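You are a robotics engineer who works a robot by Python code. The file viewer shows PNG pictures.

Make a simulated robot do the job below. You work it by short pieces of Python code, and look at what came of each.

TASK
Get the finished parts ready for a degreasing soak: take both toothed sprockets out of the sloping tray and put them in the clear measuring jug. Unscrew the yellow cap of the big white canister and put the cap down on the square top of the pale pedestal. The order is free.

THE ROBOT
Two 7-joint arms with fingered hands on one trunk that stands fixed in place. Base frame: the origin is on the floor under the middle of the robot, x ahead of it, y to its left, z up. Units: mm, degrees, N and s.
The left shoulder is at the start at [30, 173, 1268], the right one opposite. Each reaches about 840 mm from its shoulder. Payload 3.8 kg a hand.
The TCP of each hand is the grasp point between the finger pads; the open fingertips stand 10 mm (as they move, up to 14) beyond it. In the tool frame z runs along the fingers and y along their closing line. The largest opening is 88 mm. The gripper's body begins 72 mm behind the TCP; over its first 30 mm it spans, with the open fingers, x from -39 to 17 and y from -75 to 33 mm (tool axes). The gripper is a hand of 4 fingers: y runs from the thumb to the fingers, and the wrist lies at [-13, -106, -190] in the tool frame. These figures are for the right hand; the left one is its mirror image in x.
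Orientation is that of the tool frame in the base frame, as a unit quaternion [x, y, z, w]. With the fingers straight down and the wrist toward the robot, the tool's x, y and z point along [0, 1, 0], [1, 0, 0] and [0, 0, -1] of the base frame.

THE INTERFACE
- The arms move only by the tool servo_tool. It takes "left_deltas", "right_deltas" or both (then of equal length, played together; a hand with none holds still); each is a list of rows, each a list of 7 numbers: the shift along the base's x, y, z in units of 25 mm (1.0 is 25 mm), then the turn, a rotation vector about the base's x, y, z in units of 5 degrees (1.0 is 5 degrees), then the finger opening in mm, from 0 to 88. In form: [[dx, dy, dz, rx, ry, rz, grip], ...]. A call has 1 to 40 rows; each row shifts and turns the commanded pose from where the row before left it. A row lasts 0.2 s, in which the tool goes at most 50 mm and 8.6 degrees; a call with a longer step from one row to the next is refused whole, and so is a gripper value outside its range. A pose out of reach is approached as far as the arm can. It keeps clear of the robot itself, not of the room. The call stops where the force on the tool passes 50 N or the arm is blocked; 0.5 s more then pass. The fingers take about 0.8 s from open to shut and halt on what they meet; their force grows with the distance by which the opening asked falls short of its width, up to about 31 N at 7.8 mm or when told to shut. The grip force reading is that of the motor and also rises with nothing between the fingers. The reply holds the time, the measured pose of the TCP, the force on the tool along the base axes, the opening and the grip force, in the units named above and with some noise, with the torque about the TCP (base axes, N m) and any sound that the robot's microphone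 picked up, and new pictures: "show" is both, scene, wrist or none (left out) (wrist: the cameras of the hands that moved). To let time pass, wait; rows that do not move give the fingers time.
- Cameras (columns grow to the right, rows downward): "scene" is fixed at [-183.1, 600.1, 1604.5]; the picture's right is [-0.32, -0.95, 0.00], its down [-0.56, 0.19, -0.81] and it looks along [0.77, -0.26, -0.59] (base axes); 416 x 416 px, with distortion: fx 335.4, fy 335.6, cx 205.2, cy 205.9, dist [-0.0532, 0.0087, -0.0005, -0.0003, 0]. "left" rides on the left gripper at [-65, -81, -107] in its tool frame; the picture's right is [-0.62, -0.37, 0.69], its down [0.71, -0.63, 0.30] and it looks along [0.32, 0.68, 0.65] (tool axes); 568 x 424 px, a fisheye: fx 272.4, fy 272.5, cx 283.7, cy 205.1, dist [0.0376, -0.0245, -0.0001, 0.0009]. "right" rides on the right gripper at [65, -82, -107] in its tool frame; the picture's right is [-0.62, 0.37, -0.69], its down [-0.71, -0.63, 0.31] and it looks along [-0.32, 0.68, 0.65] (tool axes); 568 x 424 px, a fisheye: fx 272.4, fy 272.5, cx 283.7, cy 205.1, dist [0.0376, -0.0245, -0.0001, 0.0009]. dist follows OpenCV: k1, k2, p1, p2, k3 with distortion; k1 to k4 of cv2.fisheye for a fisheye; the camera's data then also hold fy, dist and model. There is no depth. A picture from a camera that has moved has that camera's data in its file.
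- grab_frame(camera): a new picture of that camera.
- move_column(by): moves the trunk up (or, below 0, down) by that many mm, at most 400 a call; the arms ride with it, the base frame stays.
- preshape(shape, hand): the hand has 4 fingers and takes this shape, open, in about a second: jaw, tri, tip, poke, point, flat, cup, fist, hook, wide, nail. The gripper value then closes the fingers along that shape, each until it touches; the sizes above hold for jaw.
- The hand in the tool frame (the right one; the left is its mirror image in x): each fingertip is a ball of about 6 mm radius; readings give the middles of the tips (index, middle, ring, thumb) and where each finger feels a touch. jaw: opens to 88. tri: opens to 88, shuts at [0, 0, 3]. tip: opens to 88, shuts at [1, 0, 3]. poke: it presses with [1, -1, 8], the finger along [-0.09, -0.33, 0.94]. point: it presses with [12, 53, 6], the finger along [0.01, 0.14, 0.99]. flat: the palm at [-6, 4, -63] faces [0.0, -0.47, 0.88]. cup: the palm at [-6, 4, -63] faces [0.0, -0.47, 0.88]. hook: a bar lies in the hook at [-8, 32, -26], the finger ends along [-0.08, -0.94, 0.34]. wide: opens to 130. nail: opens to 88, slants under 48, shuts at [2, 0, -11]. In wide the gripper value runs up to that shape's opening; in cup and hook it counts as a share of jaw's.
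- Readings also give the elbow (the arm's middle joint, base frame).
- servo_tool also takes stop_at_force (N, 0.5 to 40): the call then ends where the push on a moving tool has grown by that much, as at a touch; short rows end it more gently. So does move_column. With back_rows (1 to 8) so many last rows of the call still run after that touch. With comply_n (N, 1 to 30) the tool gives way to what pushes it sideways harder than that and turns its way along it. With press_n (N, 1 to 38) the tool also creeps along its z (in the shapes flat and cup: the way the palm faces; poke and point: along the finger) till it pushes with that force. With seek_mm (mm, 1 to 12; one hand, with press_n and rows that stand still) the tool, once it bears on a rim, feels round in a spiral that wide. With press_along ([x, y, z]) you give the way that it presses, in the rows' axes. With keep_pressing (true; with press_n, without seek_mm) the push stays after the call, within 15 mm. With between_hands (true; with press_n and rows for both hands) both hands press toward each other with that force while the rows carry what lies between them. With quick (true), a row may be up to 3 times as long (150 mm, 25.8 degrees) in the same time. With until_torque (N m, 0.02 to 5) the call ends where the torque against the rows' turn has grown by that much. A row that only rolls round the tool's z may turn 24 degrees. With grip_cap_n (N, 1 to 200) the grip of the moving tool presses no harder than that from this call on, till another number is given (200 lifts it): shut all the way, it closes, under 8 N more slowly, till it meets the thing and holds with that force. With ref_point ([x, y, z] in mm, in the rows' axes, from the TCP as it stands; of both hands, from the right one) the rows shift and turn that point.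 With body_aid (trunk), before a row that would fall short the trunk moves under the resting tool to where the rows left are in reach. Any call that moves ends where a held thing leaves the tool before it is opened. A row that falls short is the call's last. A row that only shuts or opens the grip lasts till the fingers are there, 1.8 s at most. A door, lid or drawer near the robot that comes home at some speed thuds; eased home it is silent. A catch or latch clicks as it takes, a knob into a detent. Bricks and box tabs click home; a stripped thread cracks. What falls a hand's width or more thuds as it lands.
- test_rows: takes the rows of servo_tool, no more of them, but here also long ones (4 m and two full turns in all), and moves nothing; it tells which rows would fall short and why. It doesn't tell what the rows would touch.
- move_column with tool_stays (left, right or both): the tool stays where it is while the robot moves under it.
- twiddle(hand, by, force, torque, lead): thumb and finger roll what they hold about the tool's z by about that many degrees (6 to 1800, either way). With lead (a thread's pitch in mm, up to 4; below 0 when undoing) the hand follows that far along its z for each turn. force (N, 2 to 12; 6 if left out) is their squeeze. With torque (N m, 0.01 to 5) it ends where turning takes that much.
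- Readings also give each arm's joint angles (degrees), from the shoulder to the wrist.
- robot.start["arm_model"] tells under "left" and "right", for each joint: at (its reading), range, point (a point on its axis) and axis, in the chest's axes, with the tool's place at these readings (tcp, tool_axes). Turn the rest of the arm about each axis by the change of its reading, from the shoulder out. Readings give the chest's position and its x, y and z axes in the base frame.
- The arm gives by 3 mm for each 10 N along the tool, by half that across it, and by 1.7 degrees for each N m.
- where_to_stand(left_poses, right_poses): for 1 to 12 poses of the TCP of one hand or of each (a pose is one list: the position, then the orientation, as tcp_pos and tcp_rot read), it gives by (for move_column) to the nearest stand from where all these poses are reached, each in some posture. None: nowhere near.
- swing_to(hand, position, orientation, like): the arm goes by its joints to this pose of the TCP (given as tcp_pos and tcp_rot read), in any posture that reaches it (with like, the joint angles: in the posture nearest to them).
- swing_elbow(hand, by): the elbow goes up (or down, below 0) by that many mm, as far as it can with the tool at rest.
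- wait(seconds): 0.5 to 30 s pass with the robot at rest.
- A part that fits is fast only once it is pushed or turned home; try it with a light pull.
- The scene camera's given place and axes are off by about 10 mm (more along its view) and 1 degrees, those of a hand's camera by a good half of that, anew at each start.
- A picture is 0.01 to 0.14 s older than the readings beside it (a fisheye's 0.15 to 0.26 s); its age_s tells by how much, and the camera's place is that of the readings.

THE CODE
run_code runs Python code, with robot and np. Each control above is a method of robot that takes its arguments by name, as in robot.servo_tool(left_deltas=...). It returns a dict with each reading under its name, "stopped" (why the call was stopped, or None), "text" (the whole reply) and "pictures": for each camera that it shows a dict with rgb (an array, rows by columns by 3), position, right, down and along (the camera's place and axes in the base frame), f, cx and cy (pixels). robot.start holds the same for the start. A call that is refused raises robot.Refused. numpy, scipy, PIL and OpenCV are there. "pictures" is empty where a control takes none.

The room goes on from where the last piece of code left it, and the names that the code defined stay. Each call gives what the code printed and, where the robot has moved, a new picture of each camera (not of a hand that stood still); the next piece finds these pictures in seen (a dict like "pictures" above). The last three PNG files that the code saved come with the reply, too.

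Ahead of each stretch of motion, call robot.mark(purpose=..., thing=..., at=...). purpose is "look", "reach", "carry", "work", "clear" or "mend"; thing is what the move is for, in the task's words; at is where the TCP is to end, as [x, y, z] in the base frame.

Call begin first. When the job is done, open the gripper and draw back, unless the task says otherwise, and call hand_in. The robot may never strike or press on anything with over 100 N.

Request:
begin()

```text
The code runs in /workdir/runs/start0.
time: 0.0
left_tcp_pos: [411.1, 429.2, 1283.1]
left_tcp_rot: [0.707, 0.707, -0.001, 0.0]
left_ft_force: [0.2, -0.9, -0.1]
left_moment: [-0.01, 0.01, -0.02]
left_grip_width: 87.6
left_finger_force: 0.0
left_shape: jaw
left_fingertips: [[-4.8, 49.1, 2.0], [9.4, 49.1, 3.0], [23.0, 49.9, 0.1], [-0.2, -50.6, 0.7]]
left_joint angles: [26.0, -0.6, -7.4, 104.6, 10.1, 35.4, -46.3]
left_elbow: [57.5, 302.8, 1566.9]
right_tcp_pos: [495.6, 58.8, 1215.4]
right_tcp_rot: [0.708, 0.706, 0.0, 0.001]
right_ft_force: [0.8, -0.2, 0.4]
right_moment: [0.01, 0.0, 0.0]
right_grip_width: 87.5
right_finger_force: 0.1
right_shape: jaw
right_fingertips: [[5.6, 49.4, 2.3], [-8.5, 50.2, 1.7], [-23.0, 49.6, 0.8], [-0.1, -49.9, 0.5]]
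right_joint angles: [-25.5, 34.7, 12.7, 102.9, -71.6, 44.5, 83.0]
right_elbow: [217.3, -163.7, 1529.0]
trunk travel left (down, up): [-275.0, 315.0]
chest position: [-0.3, -0.2, 1267.1]
chest axes: [[1.0, -0.0002, -0.0002], [0.0002, 1.0, -0.0001], [0.0002, 0.0001, 1.0]]
at 0 s; pictures: scene, right, left
```

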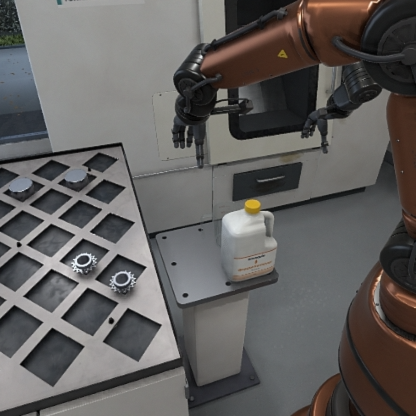

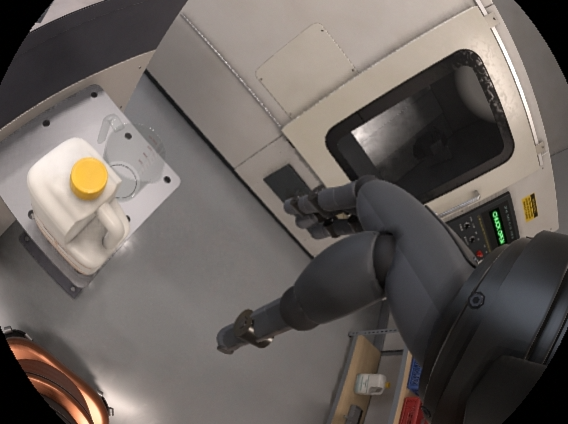

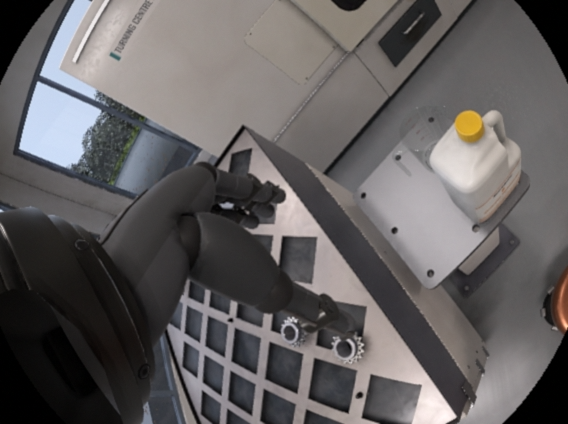

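```python
import numpy as np, cv2, json
from PIL import Image
s=robot.start
print(s.keys())
for k,v in s['pictures'].items():
    print(k,{a:(b if a!='rgb' else b.shape) for a,b in v.items()})
print(json.dumps(s['arm_model'],default=str))
for k,v in s['pictures'].items():
    im=Image.fromarray(v['rgb']); im.resize((im.width*3,im.height*3),Image.LANCZOS).save(f's_{k}.png')
```

```text
dict_keys(['stopped', 'text', 'time', 'left_tcp_pos', 'left_tcp_rot', 'left_ft_force', 'left_moment', 'left_grip_width', 'left_finger_force', 'left_shape', 'left_fingertips', 'left_joint angles', 'left_elbow', 'right_tcp_pos', 'right_tcp_rot', 'right_ft_force', 'right_moment', 'right_grip_width', 'right_finger_force', 'right_shape', 'right_fingertips', 'right_joint angles', 'right_elbow', 'trunk travel left (down, up)', 'chest position', 'chest axes', 'pictures', 'arm_model'])
scene {'position': array([-183.1,  600.1, 1604.5]), 'right': array([-0.3206, -0.9472,  0.    ]), 'down': array([-0.5561,  0.1882, -0.8095]), 'along': array([ 0.7668, -0.2595, -0.5871]), 'f': 335.4, 'cx': 205.2, 'cy': 205.9, 'fy': 335.6, 'dist': array([-0.0532,  0.0087, -0.0005, -0.0003,  0.    ]), 'model': 'radial', 'age_s': 0.038, 'rgb': (416, 416, 3)}
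right {'position': array([ 414. ,  124.3, 1322. ]), 'right': array([ 0.3666, -0.6208,  0.6931]), 'down': array([-0.6303, -0.7136, -0.3058]), 'along': array([ 0.6843, -0.3247, -0.6528]), 'f': 272.4, 'cx': 283.7, 'cy': 205.1, 'fy': 272.5, 'dist': array([ 0.0376, -0.0245, -0.0001,  0.0009]), 'model': 'fisheye', 'age_s': 0.204, 'rgb': (424, 568, 3)}
left {'position': array([ 329.5,  363.2, 1389.1]), 'right': array([-0.3685, -0.62  , -0.6927]), 'down': array([-0.6306,  0.7142, -0.3037]), 'along': array([ 0.683 ,  0.3249, -0.6542]), 'f': 272.4, 'cx': 283.7, 'cy': 205.1, 'fy': 272.5, 'dist': array([ 0.0376, -0.0245, -0.0001,  0.0009]), 'model': 'fisheye', 'age_s': 0.196, 'rgb': (424, 568, 3)}
{"left": {"at": [26.02, -0.64, -7.38, 104.63, 10.11, 35.39, -46.28], "range": [[-129.0, 129.0], [-84.0, 118.0], [-147.0, 147.0], [2.0, 147.0], [-164.0, 164.0], [-115.0, 115.0], [-172.0, 172.0]], "point": [[29.7, 119.1, -148.3], [29.7, 173.3, 0.3], [28.7, 206.0, 91.3], [56.1, 300.8, 297.4], [140.4, 356.9, 289.0], [304.4, 441.6, 206.1], [346.5, 441.6, 150.2]], "axis": [[-0.0002, 0.3428, 0.9394], [-0.4385, 0.8442, -0.3082], [0.0102, -0.3382, -0.941], [-0.5503, 0.7838, -0.2877], [-0.8104, -0.4185, 0.41], [-0.577, 0.6912, -0.4351], [-0.602, 0.0, 0.7985]], "slides": [false, false, false, false, false, false, false], "tcp": [410.3, 429.0, 16.3], "tool_axes": [[0.0001, 1.0, 0.0001], [1.0, -0.0001, 0.0003], [0.0003, 0.0001, -1.0]]}, "right": {"at": [-25.51, 34.66, 12.7, 102.9, -71.63, 44.46, 82.96], "range": [[-129.0, 129.0], [-84.0, 118.0], [-147.0, 147.0], [2.0, 147.0], [-164.0, 164.0], [-115.0, 115.0], [-172.0, 172.0]], "point": [[29.7, -119.4, -148.3], [29.7, -173.6, 0.2], [79.3, -178.6, 83.1], [217.5, -165.5, 264.6], [287.8, -95.5, 242.3], [388.8, 45.1, 137.6], [431.0, 45.2, 81.8]], "axis": [[0.0002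, 0.343, -0.9393], [-0.4307, 0.8478, 0.3095], [0.5131, -0.0521, 0.8567], [-0.5834, 0.711, 0.3926], [0.4992, 0.6952, -0.5173], [-0.792, 0.1237, -0.5979], [0.6026, 0.0002, -0.7981]], "slides": [false, false, false, false, false, false, false], "tcp": [494.9, 57.8, -52.1], "tool_axes": [[0.0008, 1.0, 0.0009], [1.0, -0.0008, 0.001], [0.001, 0.0009, -1.0]]}}
at 0 s; pictures: s_scene.png, s_right.png, s_left.png
```

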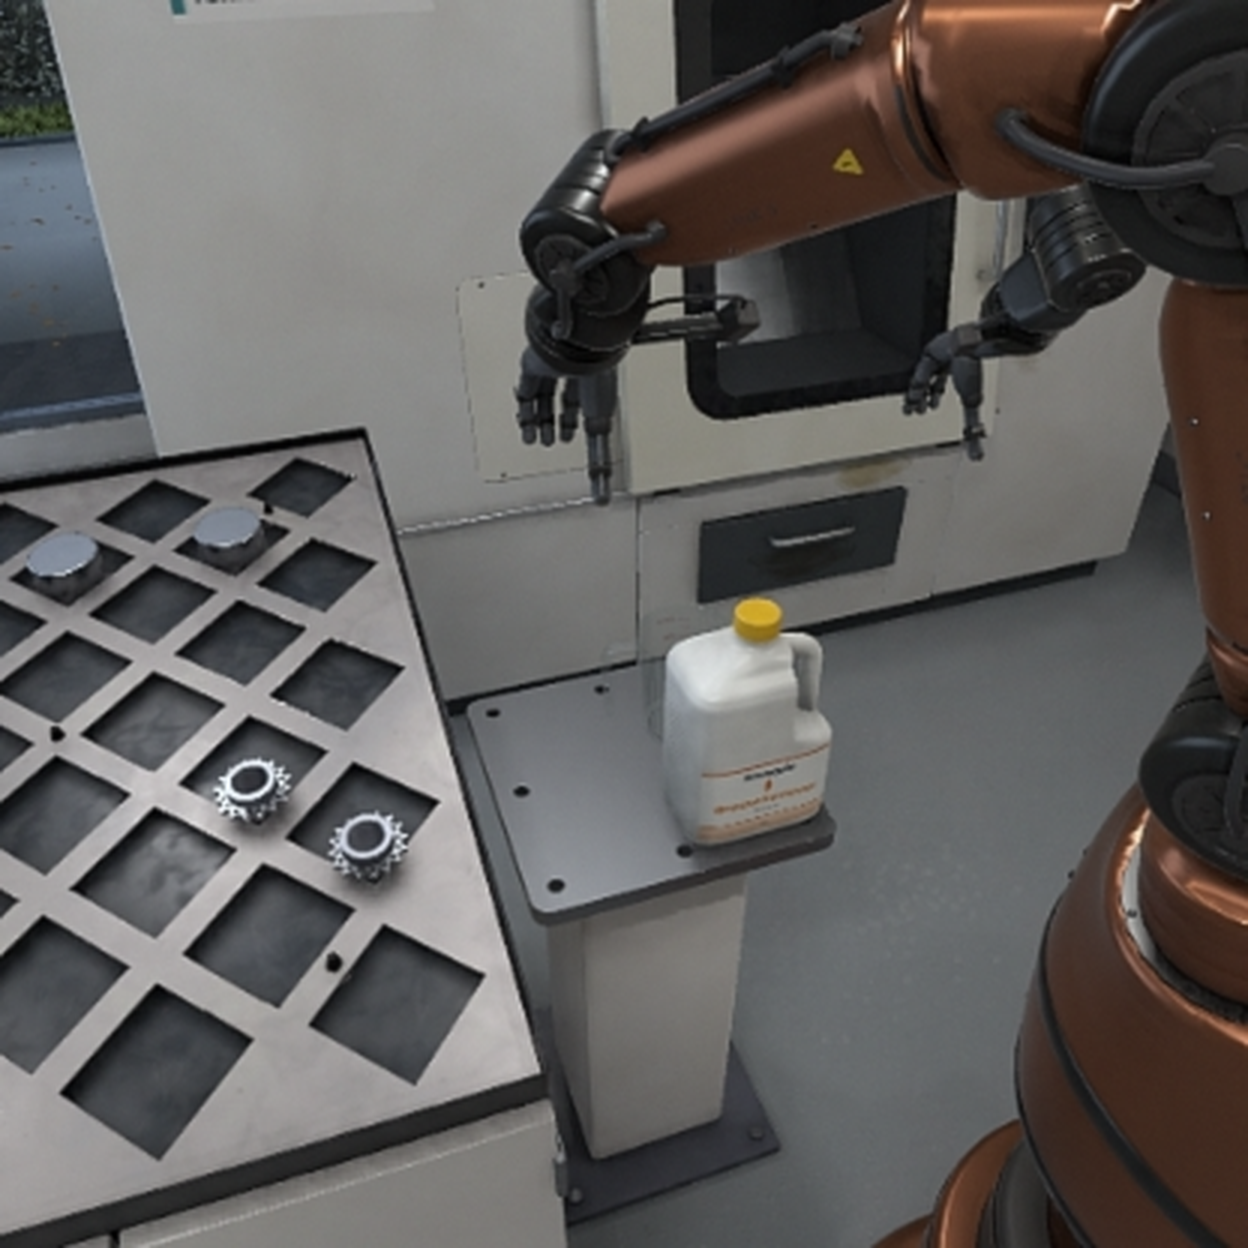

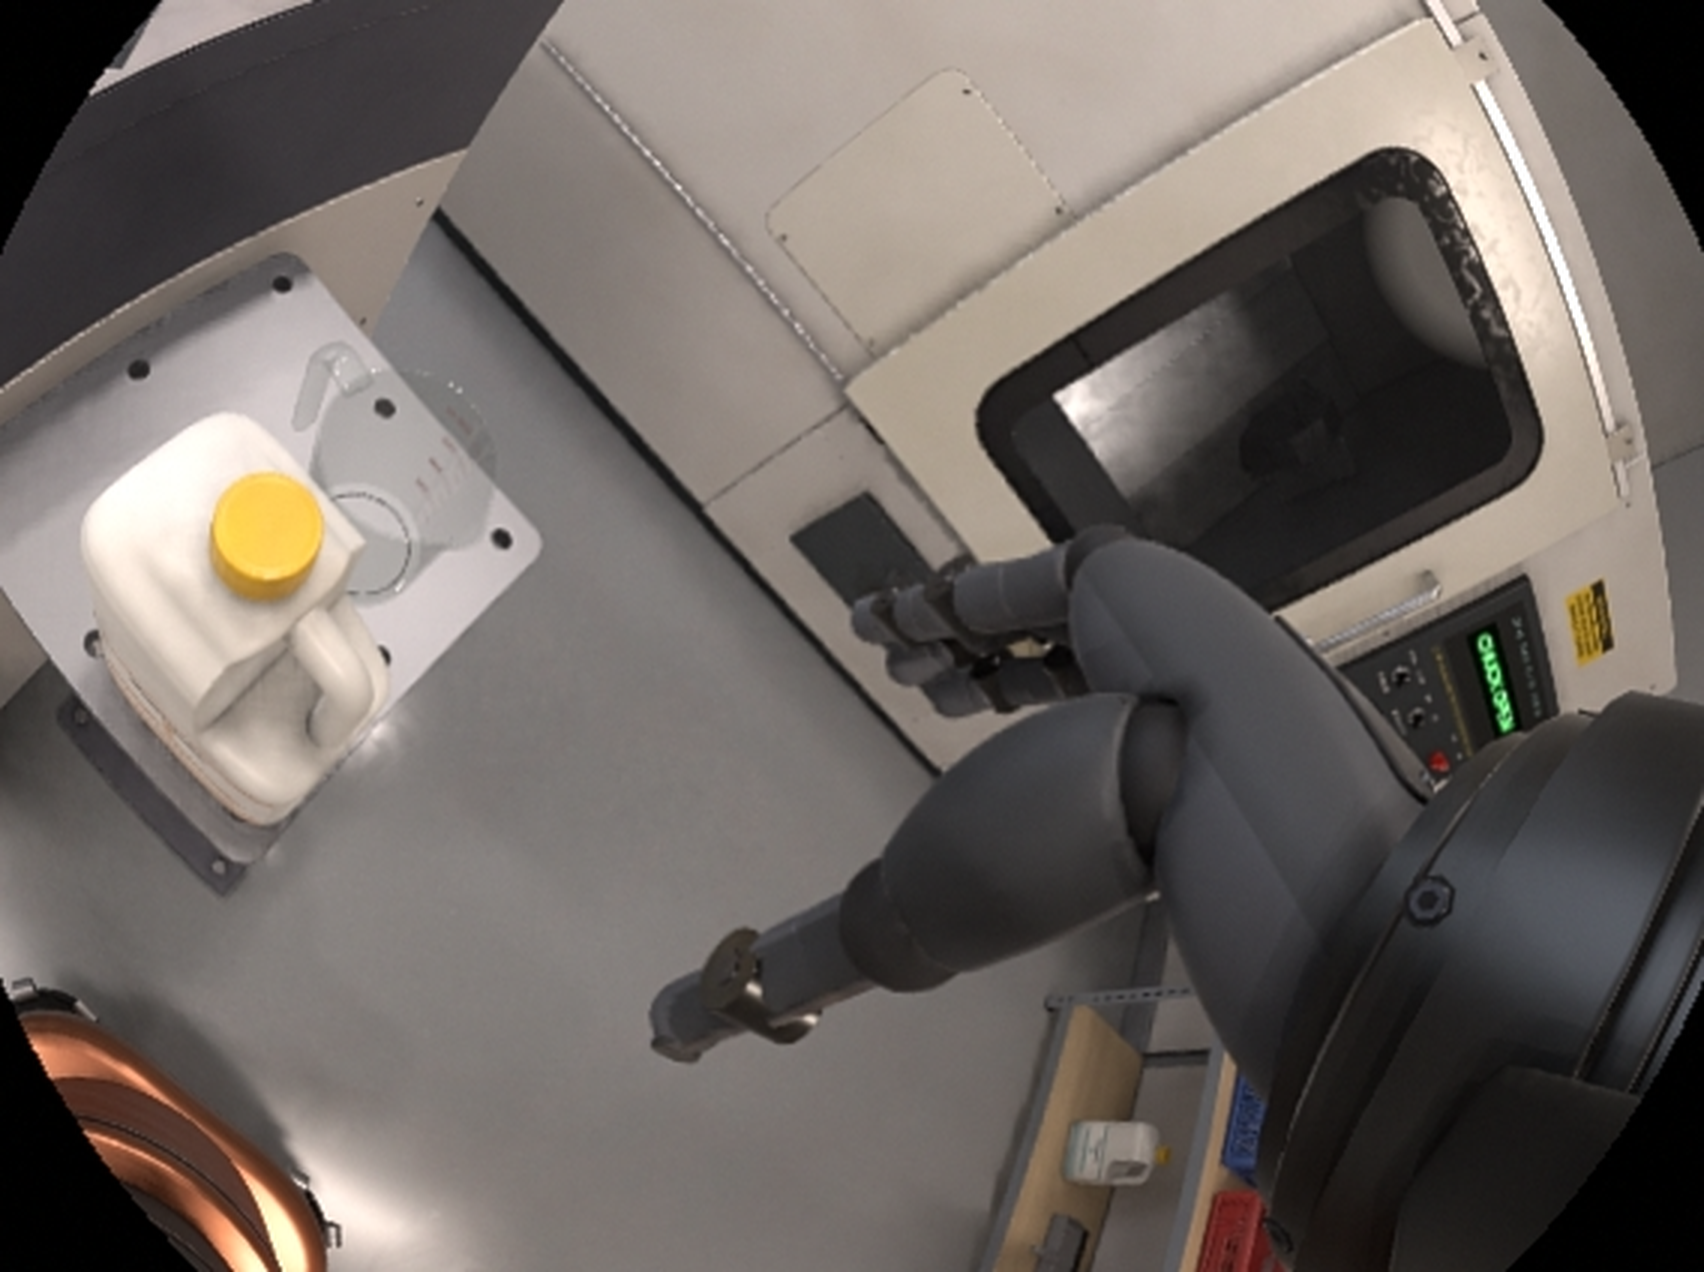

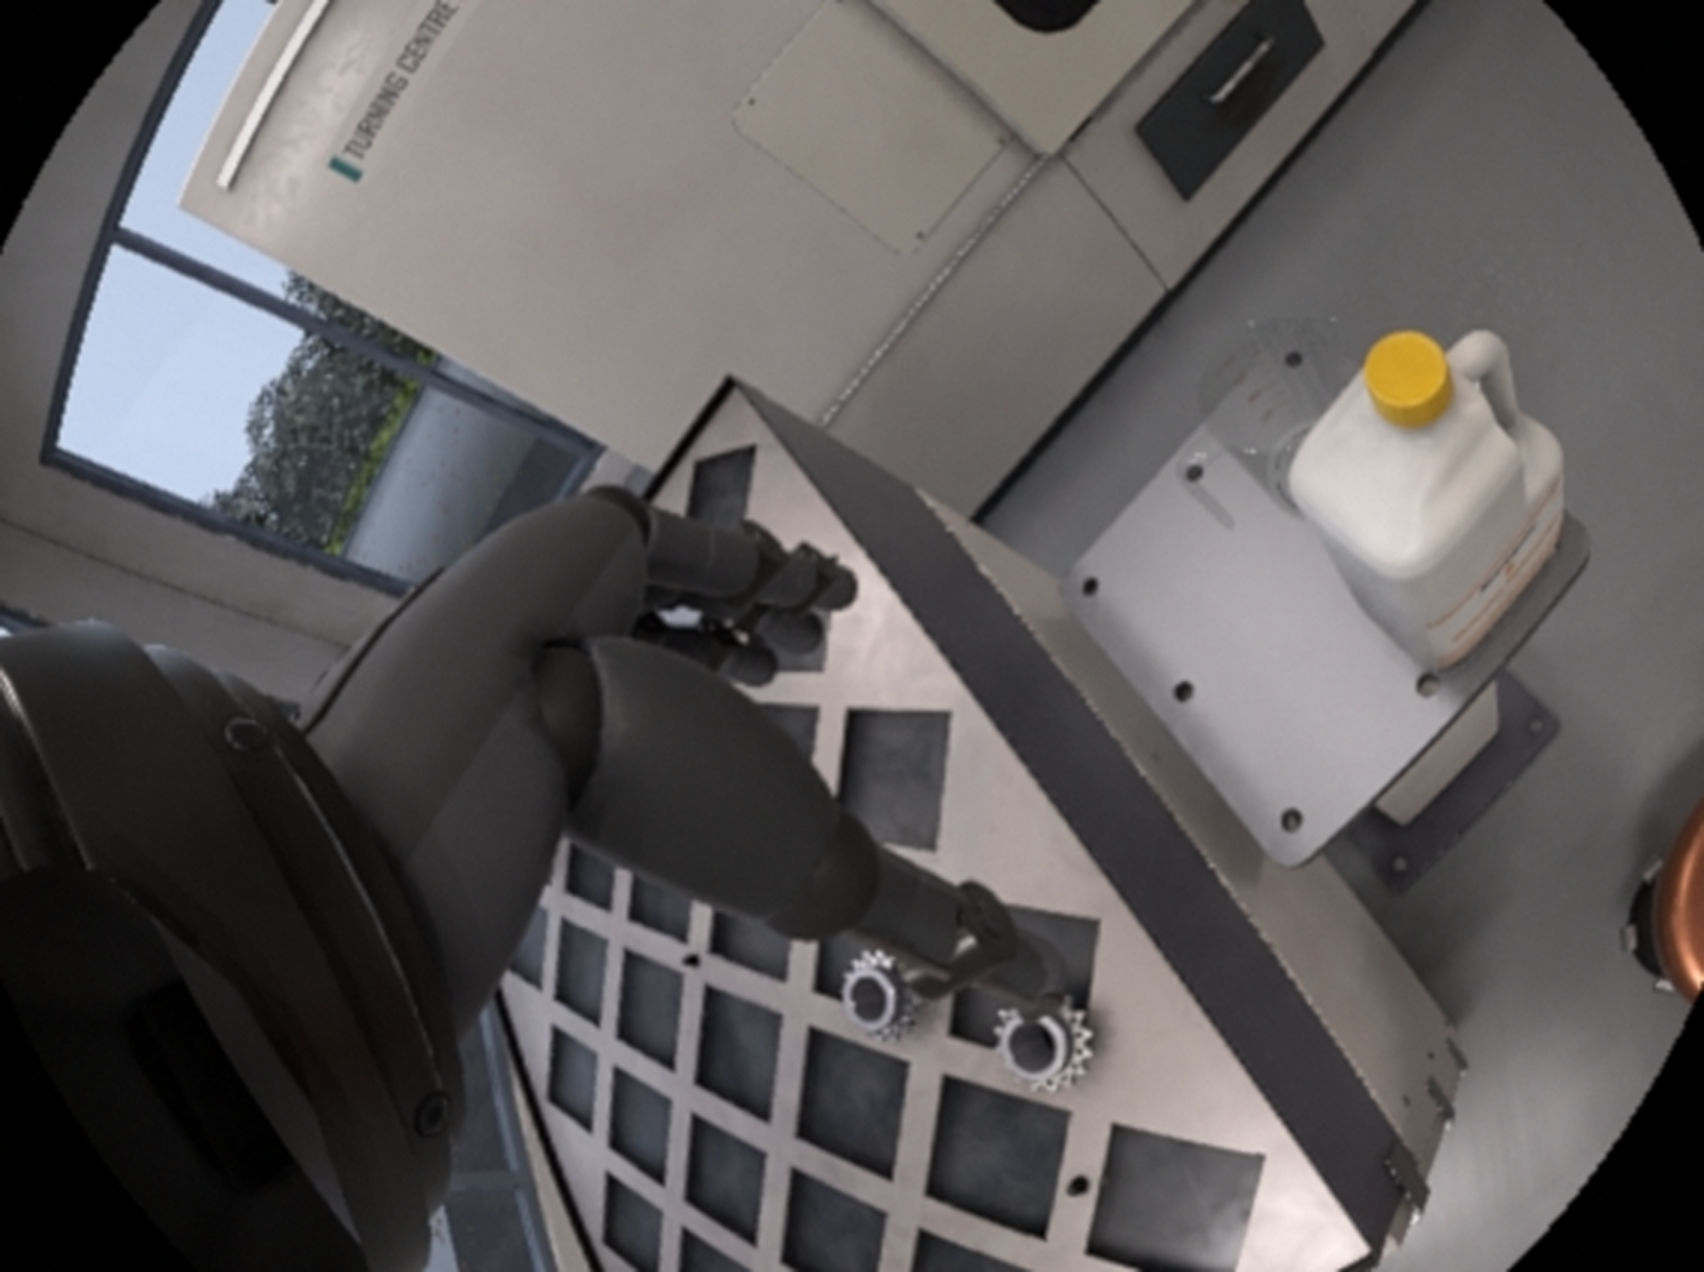

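```python
from scipy.spatial.transform import Rotation as Rot
from scipy.optimize import least_squares
def camR(c): return np.array([c['right'],c['down'],c['along']],float).T
def K(c): return np.array([[c['f'],0,c['cx']],[0,c['fy'],c['cy']],[0,0,1]],float)
def ray(c,uv):
    p=np.array(uv,float).reshape(-1,1,2)
    if c['model']=='fisheye':
        x=(p[:,0,0]-c['cx'])/c['f']; y=(p[:,0,1]-c['cy'])/c['fy']
        td=np.hypot(x,y); th=td.copy(); k=c['dist']
        for i in range(20):
            f=th*(1+k[0]*th**2+k[1]*th**4+k[2]*th**6+k[3]*th**8)-td
            df=1+3*k[0]*th**2+5*k[1]*th**4+7*k[2]*th**6+9*k[3]*th**8
            th=th-f/df
        sc=np.sin(th)/np.maximum(td,1e-9)
        d=np.stack([x*sc,y*sc,np.cos(th)],1)
    else:
        q=cv2.undistortPoints(p,K(c),np.array(c['dist'],float)).reshape(-1,2)
        d=np.c_[q,np.ones(len(q))]
    d=d@camR(c).T
    d/=np.linalg.norm(d,axis=1)[:,None]
    return d[0] if np.ndim(uv)==1 else d
def proj(c,P):
    P2=np.array(P,float).reshape(-1,3)
    q=(P2-c['position'])@camR(c)
    if c['model']=='fisheye':
        r=np.hypot(q[:,0],q[:,1]); th=np.arctan2(r,q[:,2]); k=c['dist']
        td=th*(1+k[0]*th**2+k[1]*th**4+k[2]*th**6+k[3]*th**8)
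        sc=td/np.maximum(r,1e-9)
        uv=np.stack([c['f']*q[:,0]*sc+c['cx'],c['fy']*q[:,1]*sc+c['cy']],1)
    else:
        uv=cv2.projectPoints(q,np.zeros(3),np.zeros(3),K(c),np.array(c['dist'],float))[0].reshape(-1,2)
    return uv[0] if np.ndim(P)==1 else uv
def tri(obs):
    A=np.zeros((3,3));b=np.zeros(3)
    for c,uv in obs:
        d=ray(c,uv);M=np.eye(3)-np.outer(d,d);A+=M;b+=M@c['position']
    P=np.linalg.solve(A,b)
    return P,[np.round(proj(c,P)-np.array(uv),1).tolist() for c,uv in obs]
def onz(c,uv,z):
    d=ray(c,uv); return c['position']+d*(z-c['position'][2])/d[2]
def avg(cam,n=8):
    fs=[]
    for i in range(n):
        r=robot.grab_frame(camera=cam)
        p=r['pictures'][cam] if 'pictures' in r else r
        fs.append(p)
    c=dict(fs[-1]); c['rgb']=np.mean([f['rgb'].astype(float) for f in fs],0).clip(0,255).astype(np.uint8)
    for k in ['position','right','down','along']: c[k]=np.mean([f[k] for f in fs],0)
    return c
def crop(c,box,name,sc=8,pts=None,gain=None,grid=10):
    x0,y0,x1,y1=box
    a=c['rgb'][y0:y1,x0:x1].astype(float)
    if gain is not None:
        lo,hi=gain; a=(a-lo)/(hi-lo)*255
    a=cv2.resize(a.clip(0,255).astype(np.uint8),None,fx=sc,fy=sc,interpolation=cv2.INTER_CUBIC)
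    for x in range((x0+grid-1)//grid*grid,x1,grid):
        X=int((x-x0+.5)*sc); cv2.line(a,(X,0),(X,8),(0,255,0),1); cv2.putText(a,str(x),(X-12,20),0,.4,(0,255,0),1)
    for y in range((y0+grid-1)//grid*grid,y1,grid):
        Y=int((y-y0+.5)*sc); cv2.line(a,(0,Y),(8,Y),(0,255,0),1); cv2.putText(a,str(y),(10,Y+4),0,.4,(0,255,0),1)
    if pts is not None:
        for p in np.array(pts).reshape(-1,2):
            cv2.circle(a,(int((p[0]-x0+.5)*sc),int((p[1]-y0+.5)*sc)),1,(255,0,0),-1)
    Image.fromarray(a).save(name)
S0=avg('scene');L0=avg('left');R0=avg('right')
crop(S0,(145,185,290,320),'a.png',8)
crop(L0,(345,95,540,300),'b.png',6)
crop(R0,(0,75,195,300),'c.png',6)
```

```text
at 0 s; pictures: a.png, b.png, c.png
```

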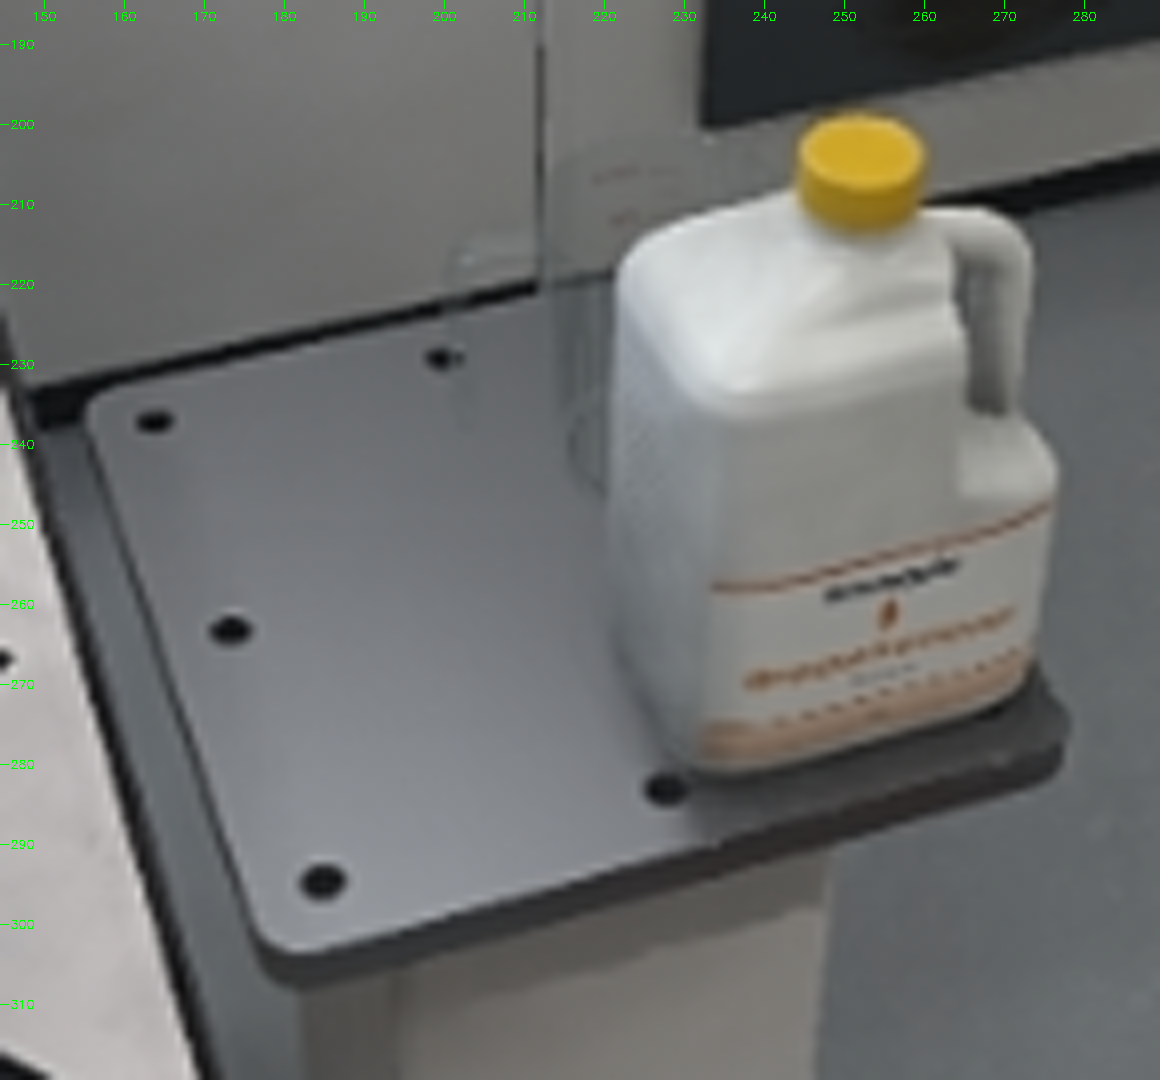

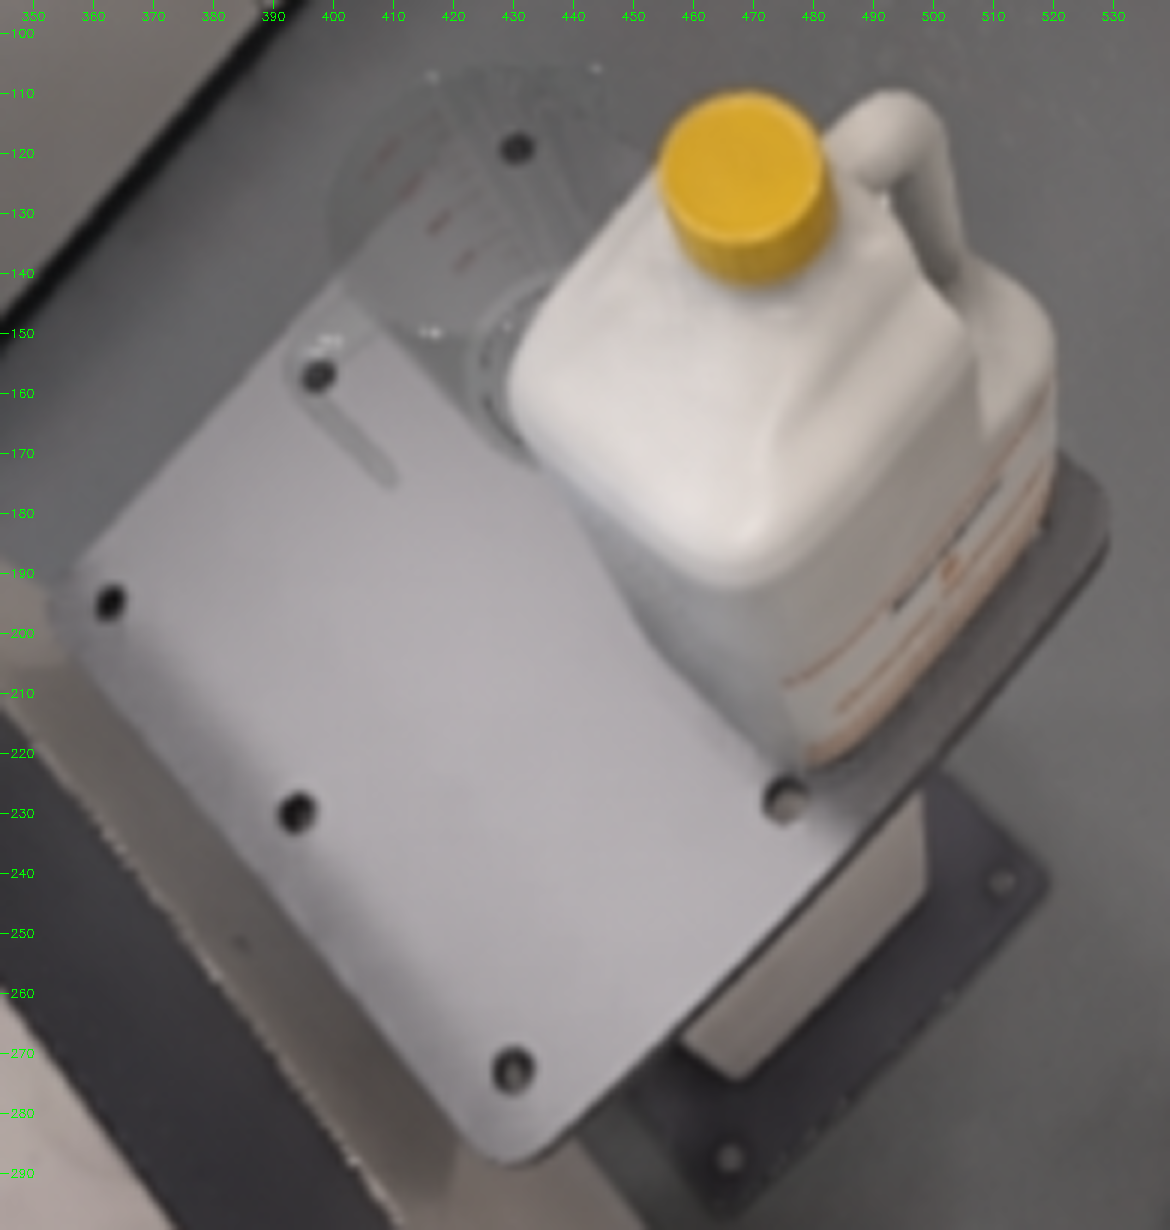

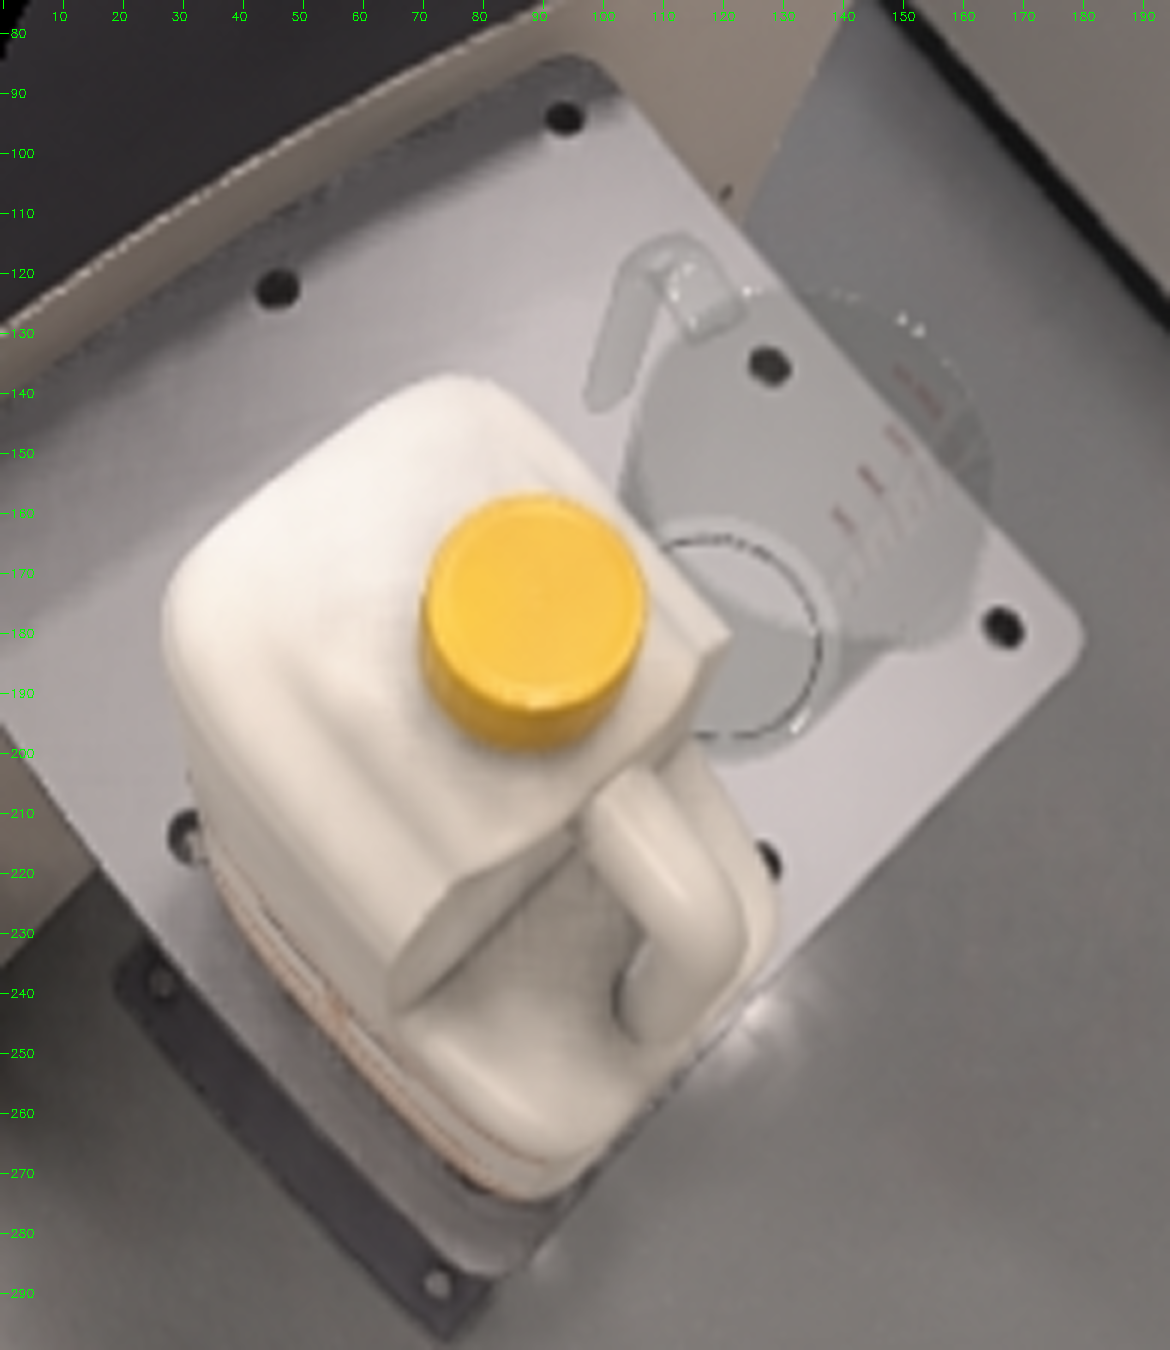

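```python
crop(S0,(50,225,170,330),'a.png',10)
crop(L0,(260,285,390,410),'b.png',9)
pts={'H1':{'S':(163.7,237.1),'L':(362.8,195.0),'R':(93.6,94.3)},
'H2':{'S':(173.3,263.2),'L':(393.9,229.8),'R':(45.7,122.6)},
'H3':{'S':(184.8,294.7),'L':(430,272.8)},
'H4':{'S':(199.5,229.2),'L':(397.5,157.0),'R':(127.7,135.5)},
'H5':{'S':(227.6,283.1),'L':(475.2,227.8),'R':(31.3,214)},
'H6':{'L':(430.6,119.2),'R':(166.6,179.0)},
'cap':{'S':(252.1,203.7),'L':(468.2,122.5),'R':(88.7,174.8)},
'B1':{'S':(251.7,377.3),'L':(511.6,241.6),'R':(72.3,288.3)},
'B2':{'S':(191.3,398),'L':(466,287.3),'R':(26.5,238.3)},
'p1':{'S':(160,94.7),'L':(250.2,33.5),'R':(322,30)},
'p2':{'S':(167.5,158),'L':(306.5,78.3),'R':(261,78.8)},
}
C={'S':S0,'L':L0,'R':R0}
for k,v in pts.items():
    P,e=tri([(C[a],b) for a,b in v.items()]);print(k,P.round(1),e)
```

```text
H1 [777.9 440.7 750. ] [[0.4, 2.1], [2.0, -1.7], [0.7, -4.7]]
H2 [631.2 439.8 752.9] [[0.6, 2.0], [2.2, -1.7], [0.4, -5.0]]
H3 [481.9 443.  769.9] [[-0.3, -0.1], [0.4, -0.1]]
H4 [778.3 295.8 750.2] [[0.6, 2.1], [1.9, -1.6], [0.7, -4.9]]
H5 [485.2 294.6 757. ] [[0.6, 1.7], [2.6, -2.1], [-0.6, -5.5]]
H6 [797.7 146.  713.7] [[1.8, 1.1], [1.3, -1.9]]
cap [ 534.3  207.8 1019.3] [[0.7, 2.5], [2.0, -3.5], [0.1, -8.1]]
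B1 [480.7 146.6  53.8] [[0.0, 0.7], [2.1, -0.9], [-0.5, -2.7]]
B2 [483.2 438.4  46.8] [[0.3, 1.0], [2.3, -0.8], [-0.3, -3.3]]
p1 [1708.9  236.9  996. ] [[-0.8, 1.1], [1.2, -0.7], [1.3, -1.2]]
p2 [1622.9  236.1  629.5] [[-0.5, 1.6], [1.5, -1.2], [1.1, -2.2]]
at 0 s; pictures: a.png, b.png
```

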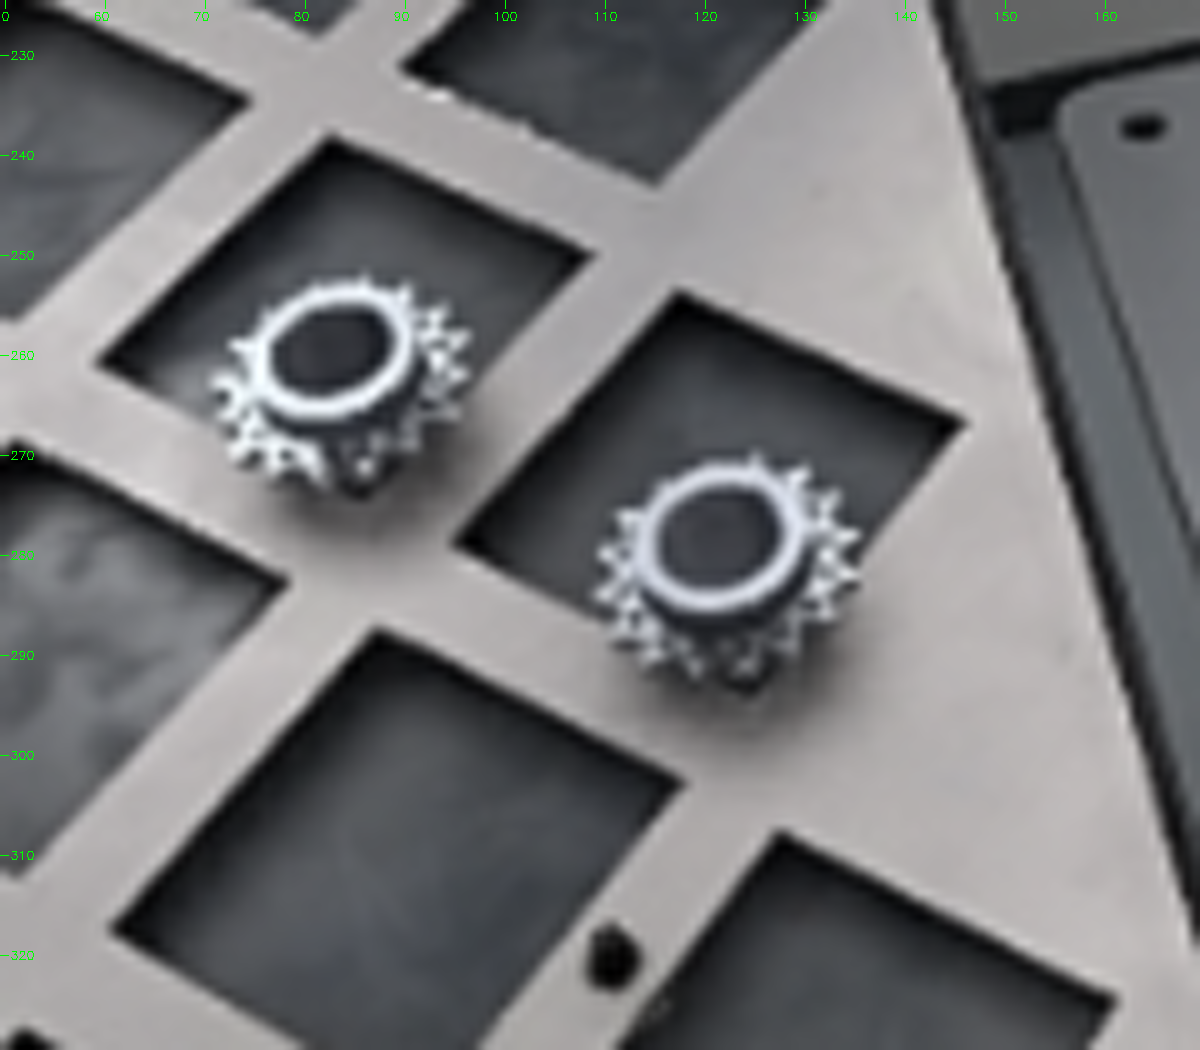

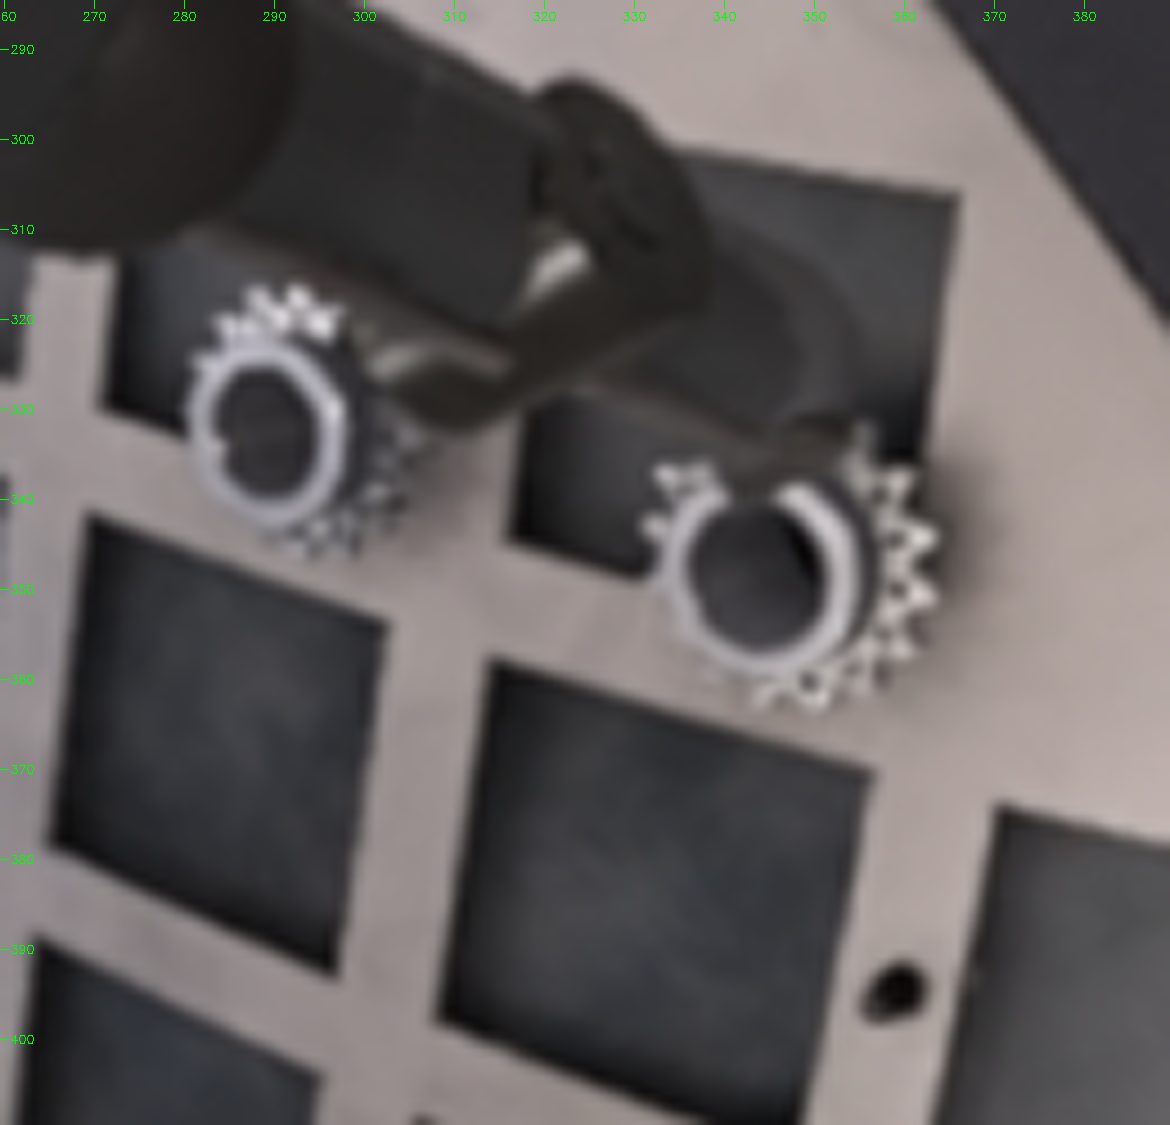

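```python
def TR(r,h):
    return np.array(r[h+'_tcp_pos'],float),Rot.from_quat(r[h+'_tcp_rot']).as_matrix()
def tips(r,h):
    p,R=TR(r,h); return p+np.array(r[h+'_fingertips'])@R.T
tl=tips(s,'left');tr=tips(s,'right')
crop(S0,(160,100,340,175),'a.png',8,pts=proj(S0,np.r_[tl,tr]),gain=(0,200))
crop(L0,(230,160,380,360),'b.png',6,pts=proj(L0,tl),gain=(0,160))
crop(R0,(200,170,350,370),'c.png',6,pts=proj(R0,tr),gain=(0,160))
print(proj(S0,np.r_[tl,tr]),proj(L0,tl),proj(R0,tr))
```

```text
[[186.90211079 146.60320445]
 [180.61968421 147.96881933]
 [174.36442984 147.50737111]
 [198.90426648 167.8259178 ]
 [303.68843785 137.93487302]
 [307.9220784  136.96695346]
 [312.5359078  136.09095146]
 [326.71679079 152.67022887]] [[266.68661535 196.18555832]
 [255.33113148 211.78854413]
 [240.561385   223.60387593]
 [331.85596888 338.269995  ]] [[298.60197373 195.35584365]
 [312.08981763 209.42224739]
 [324.86870923 224.32095974]
 [234.90165522 337.00759482]]
at 0 s; pictures: a.png, b.png, c.png
```

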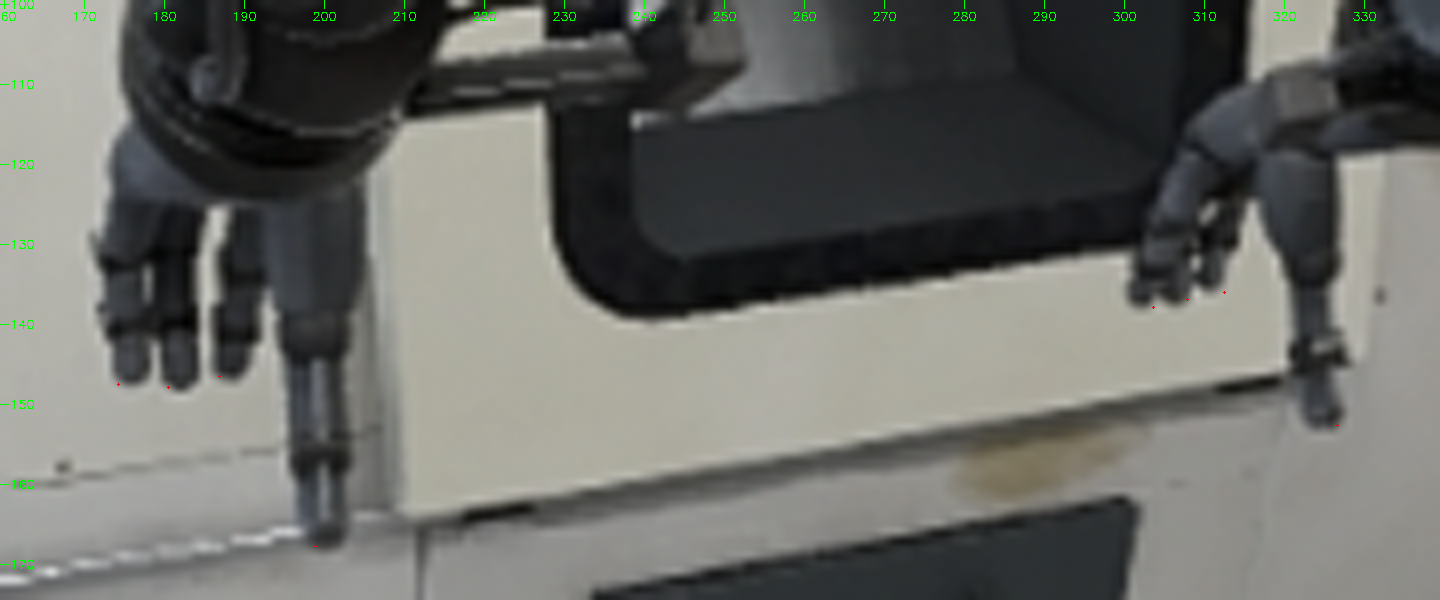

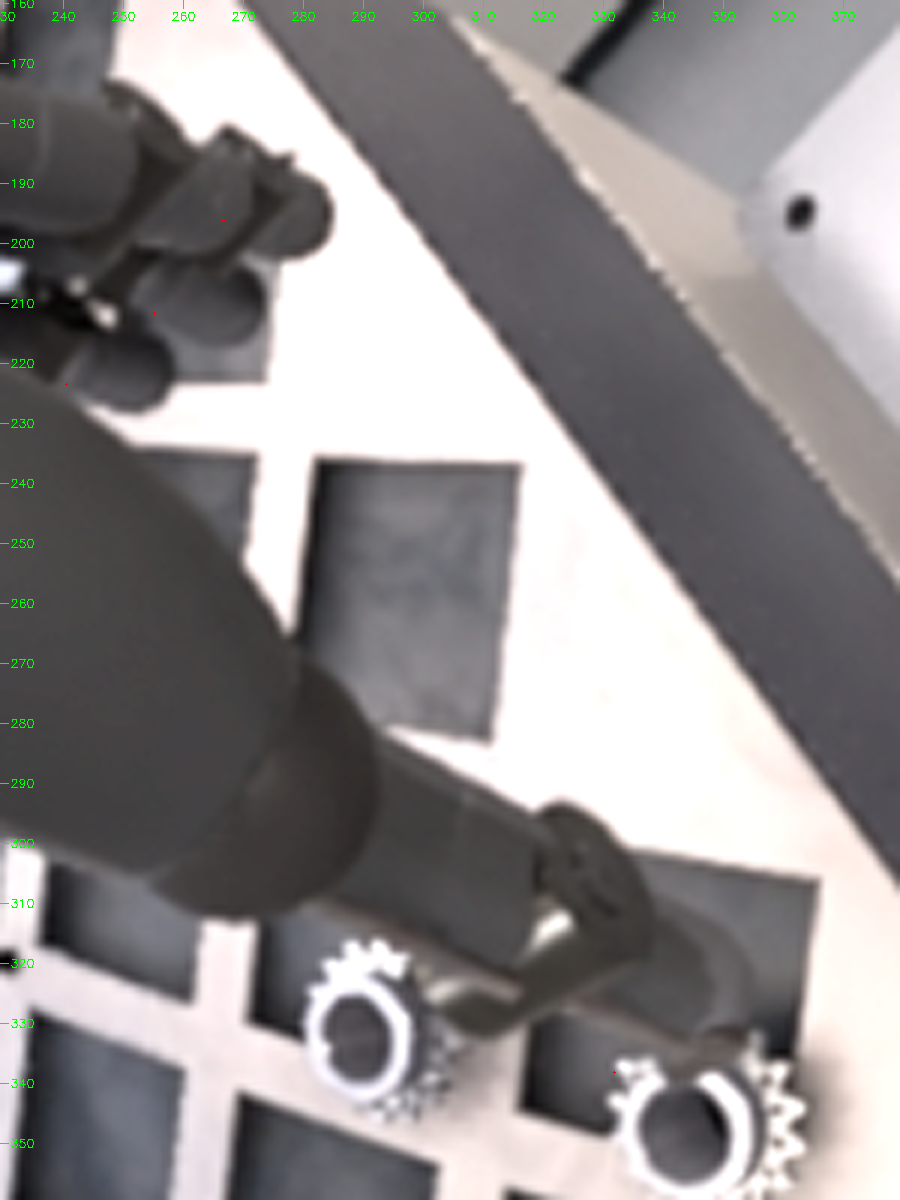

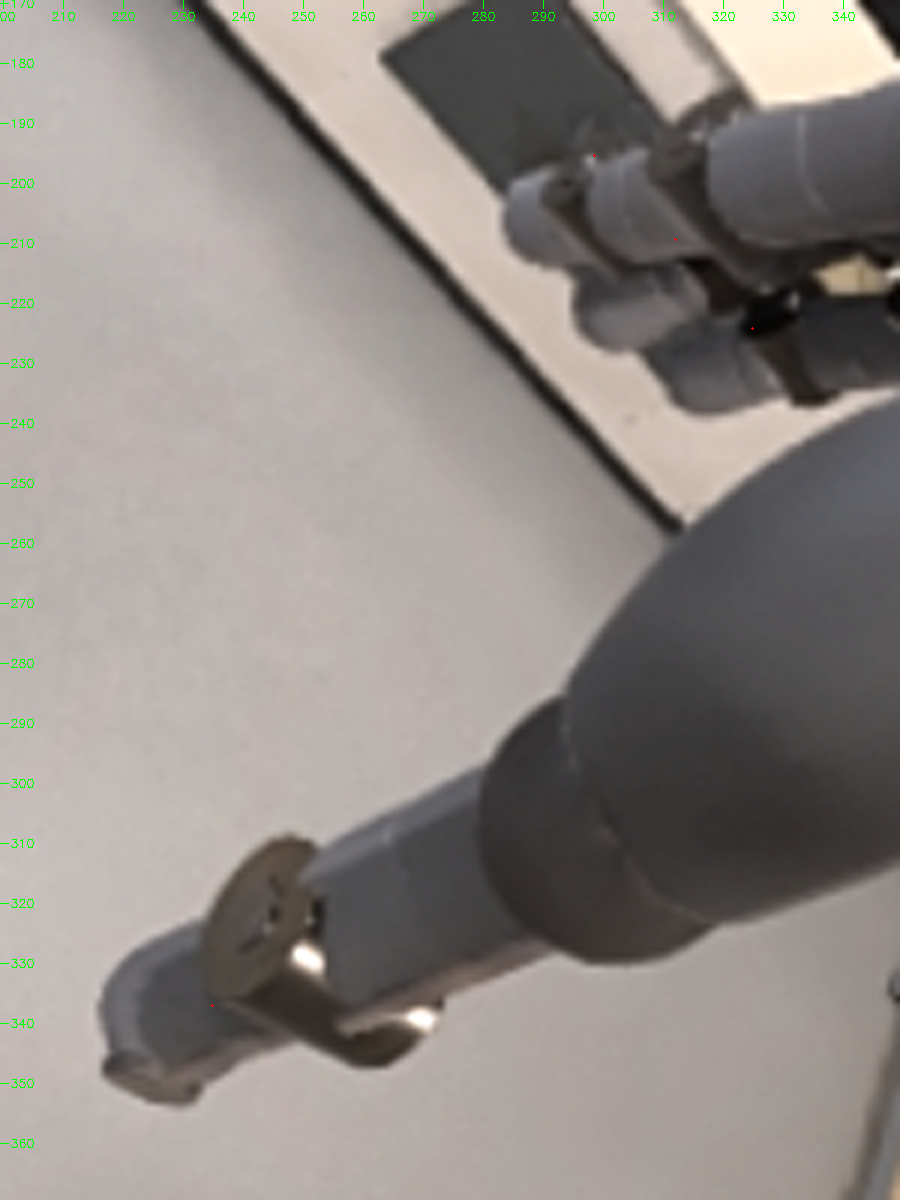

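```python
crop(S0,(110,80,330,240),'a.png',6)
crop(L0,(230,0,450,180),'b.png',6)
crop(R0,(130,10,380,200),'c.png',6)
```

```text
at 0 s; pictures: a.png, b.png, c.png
```

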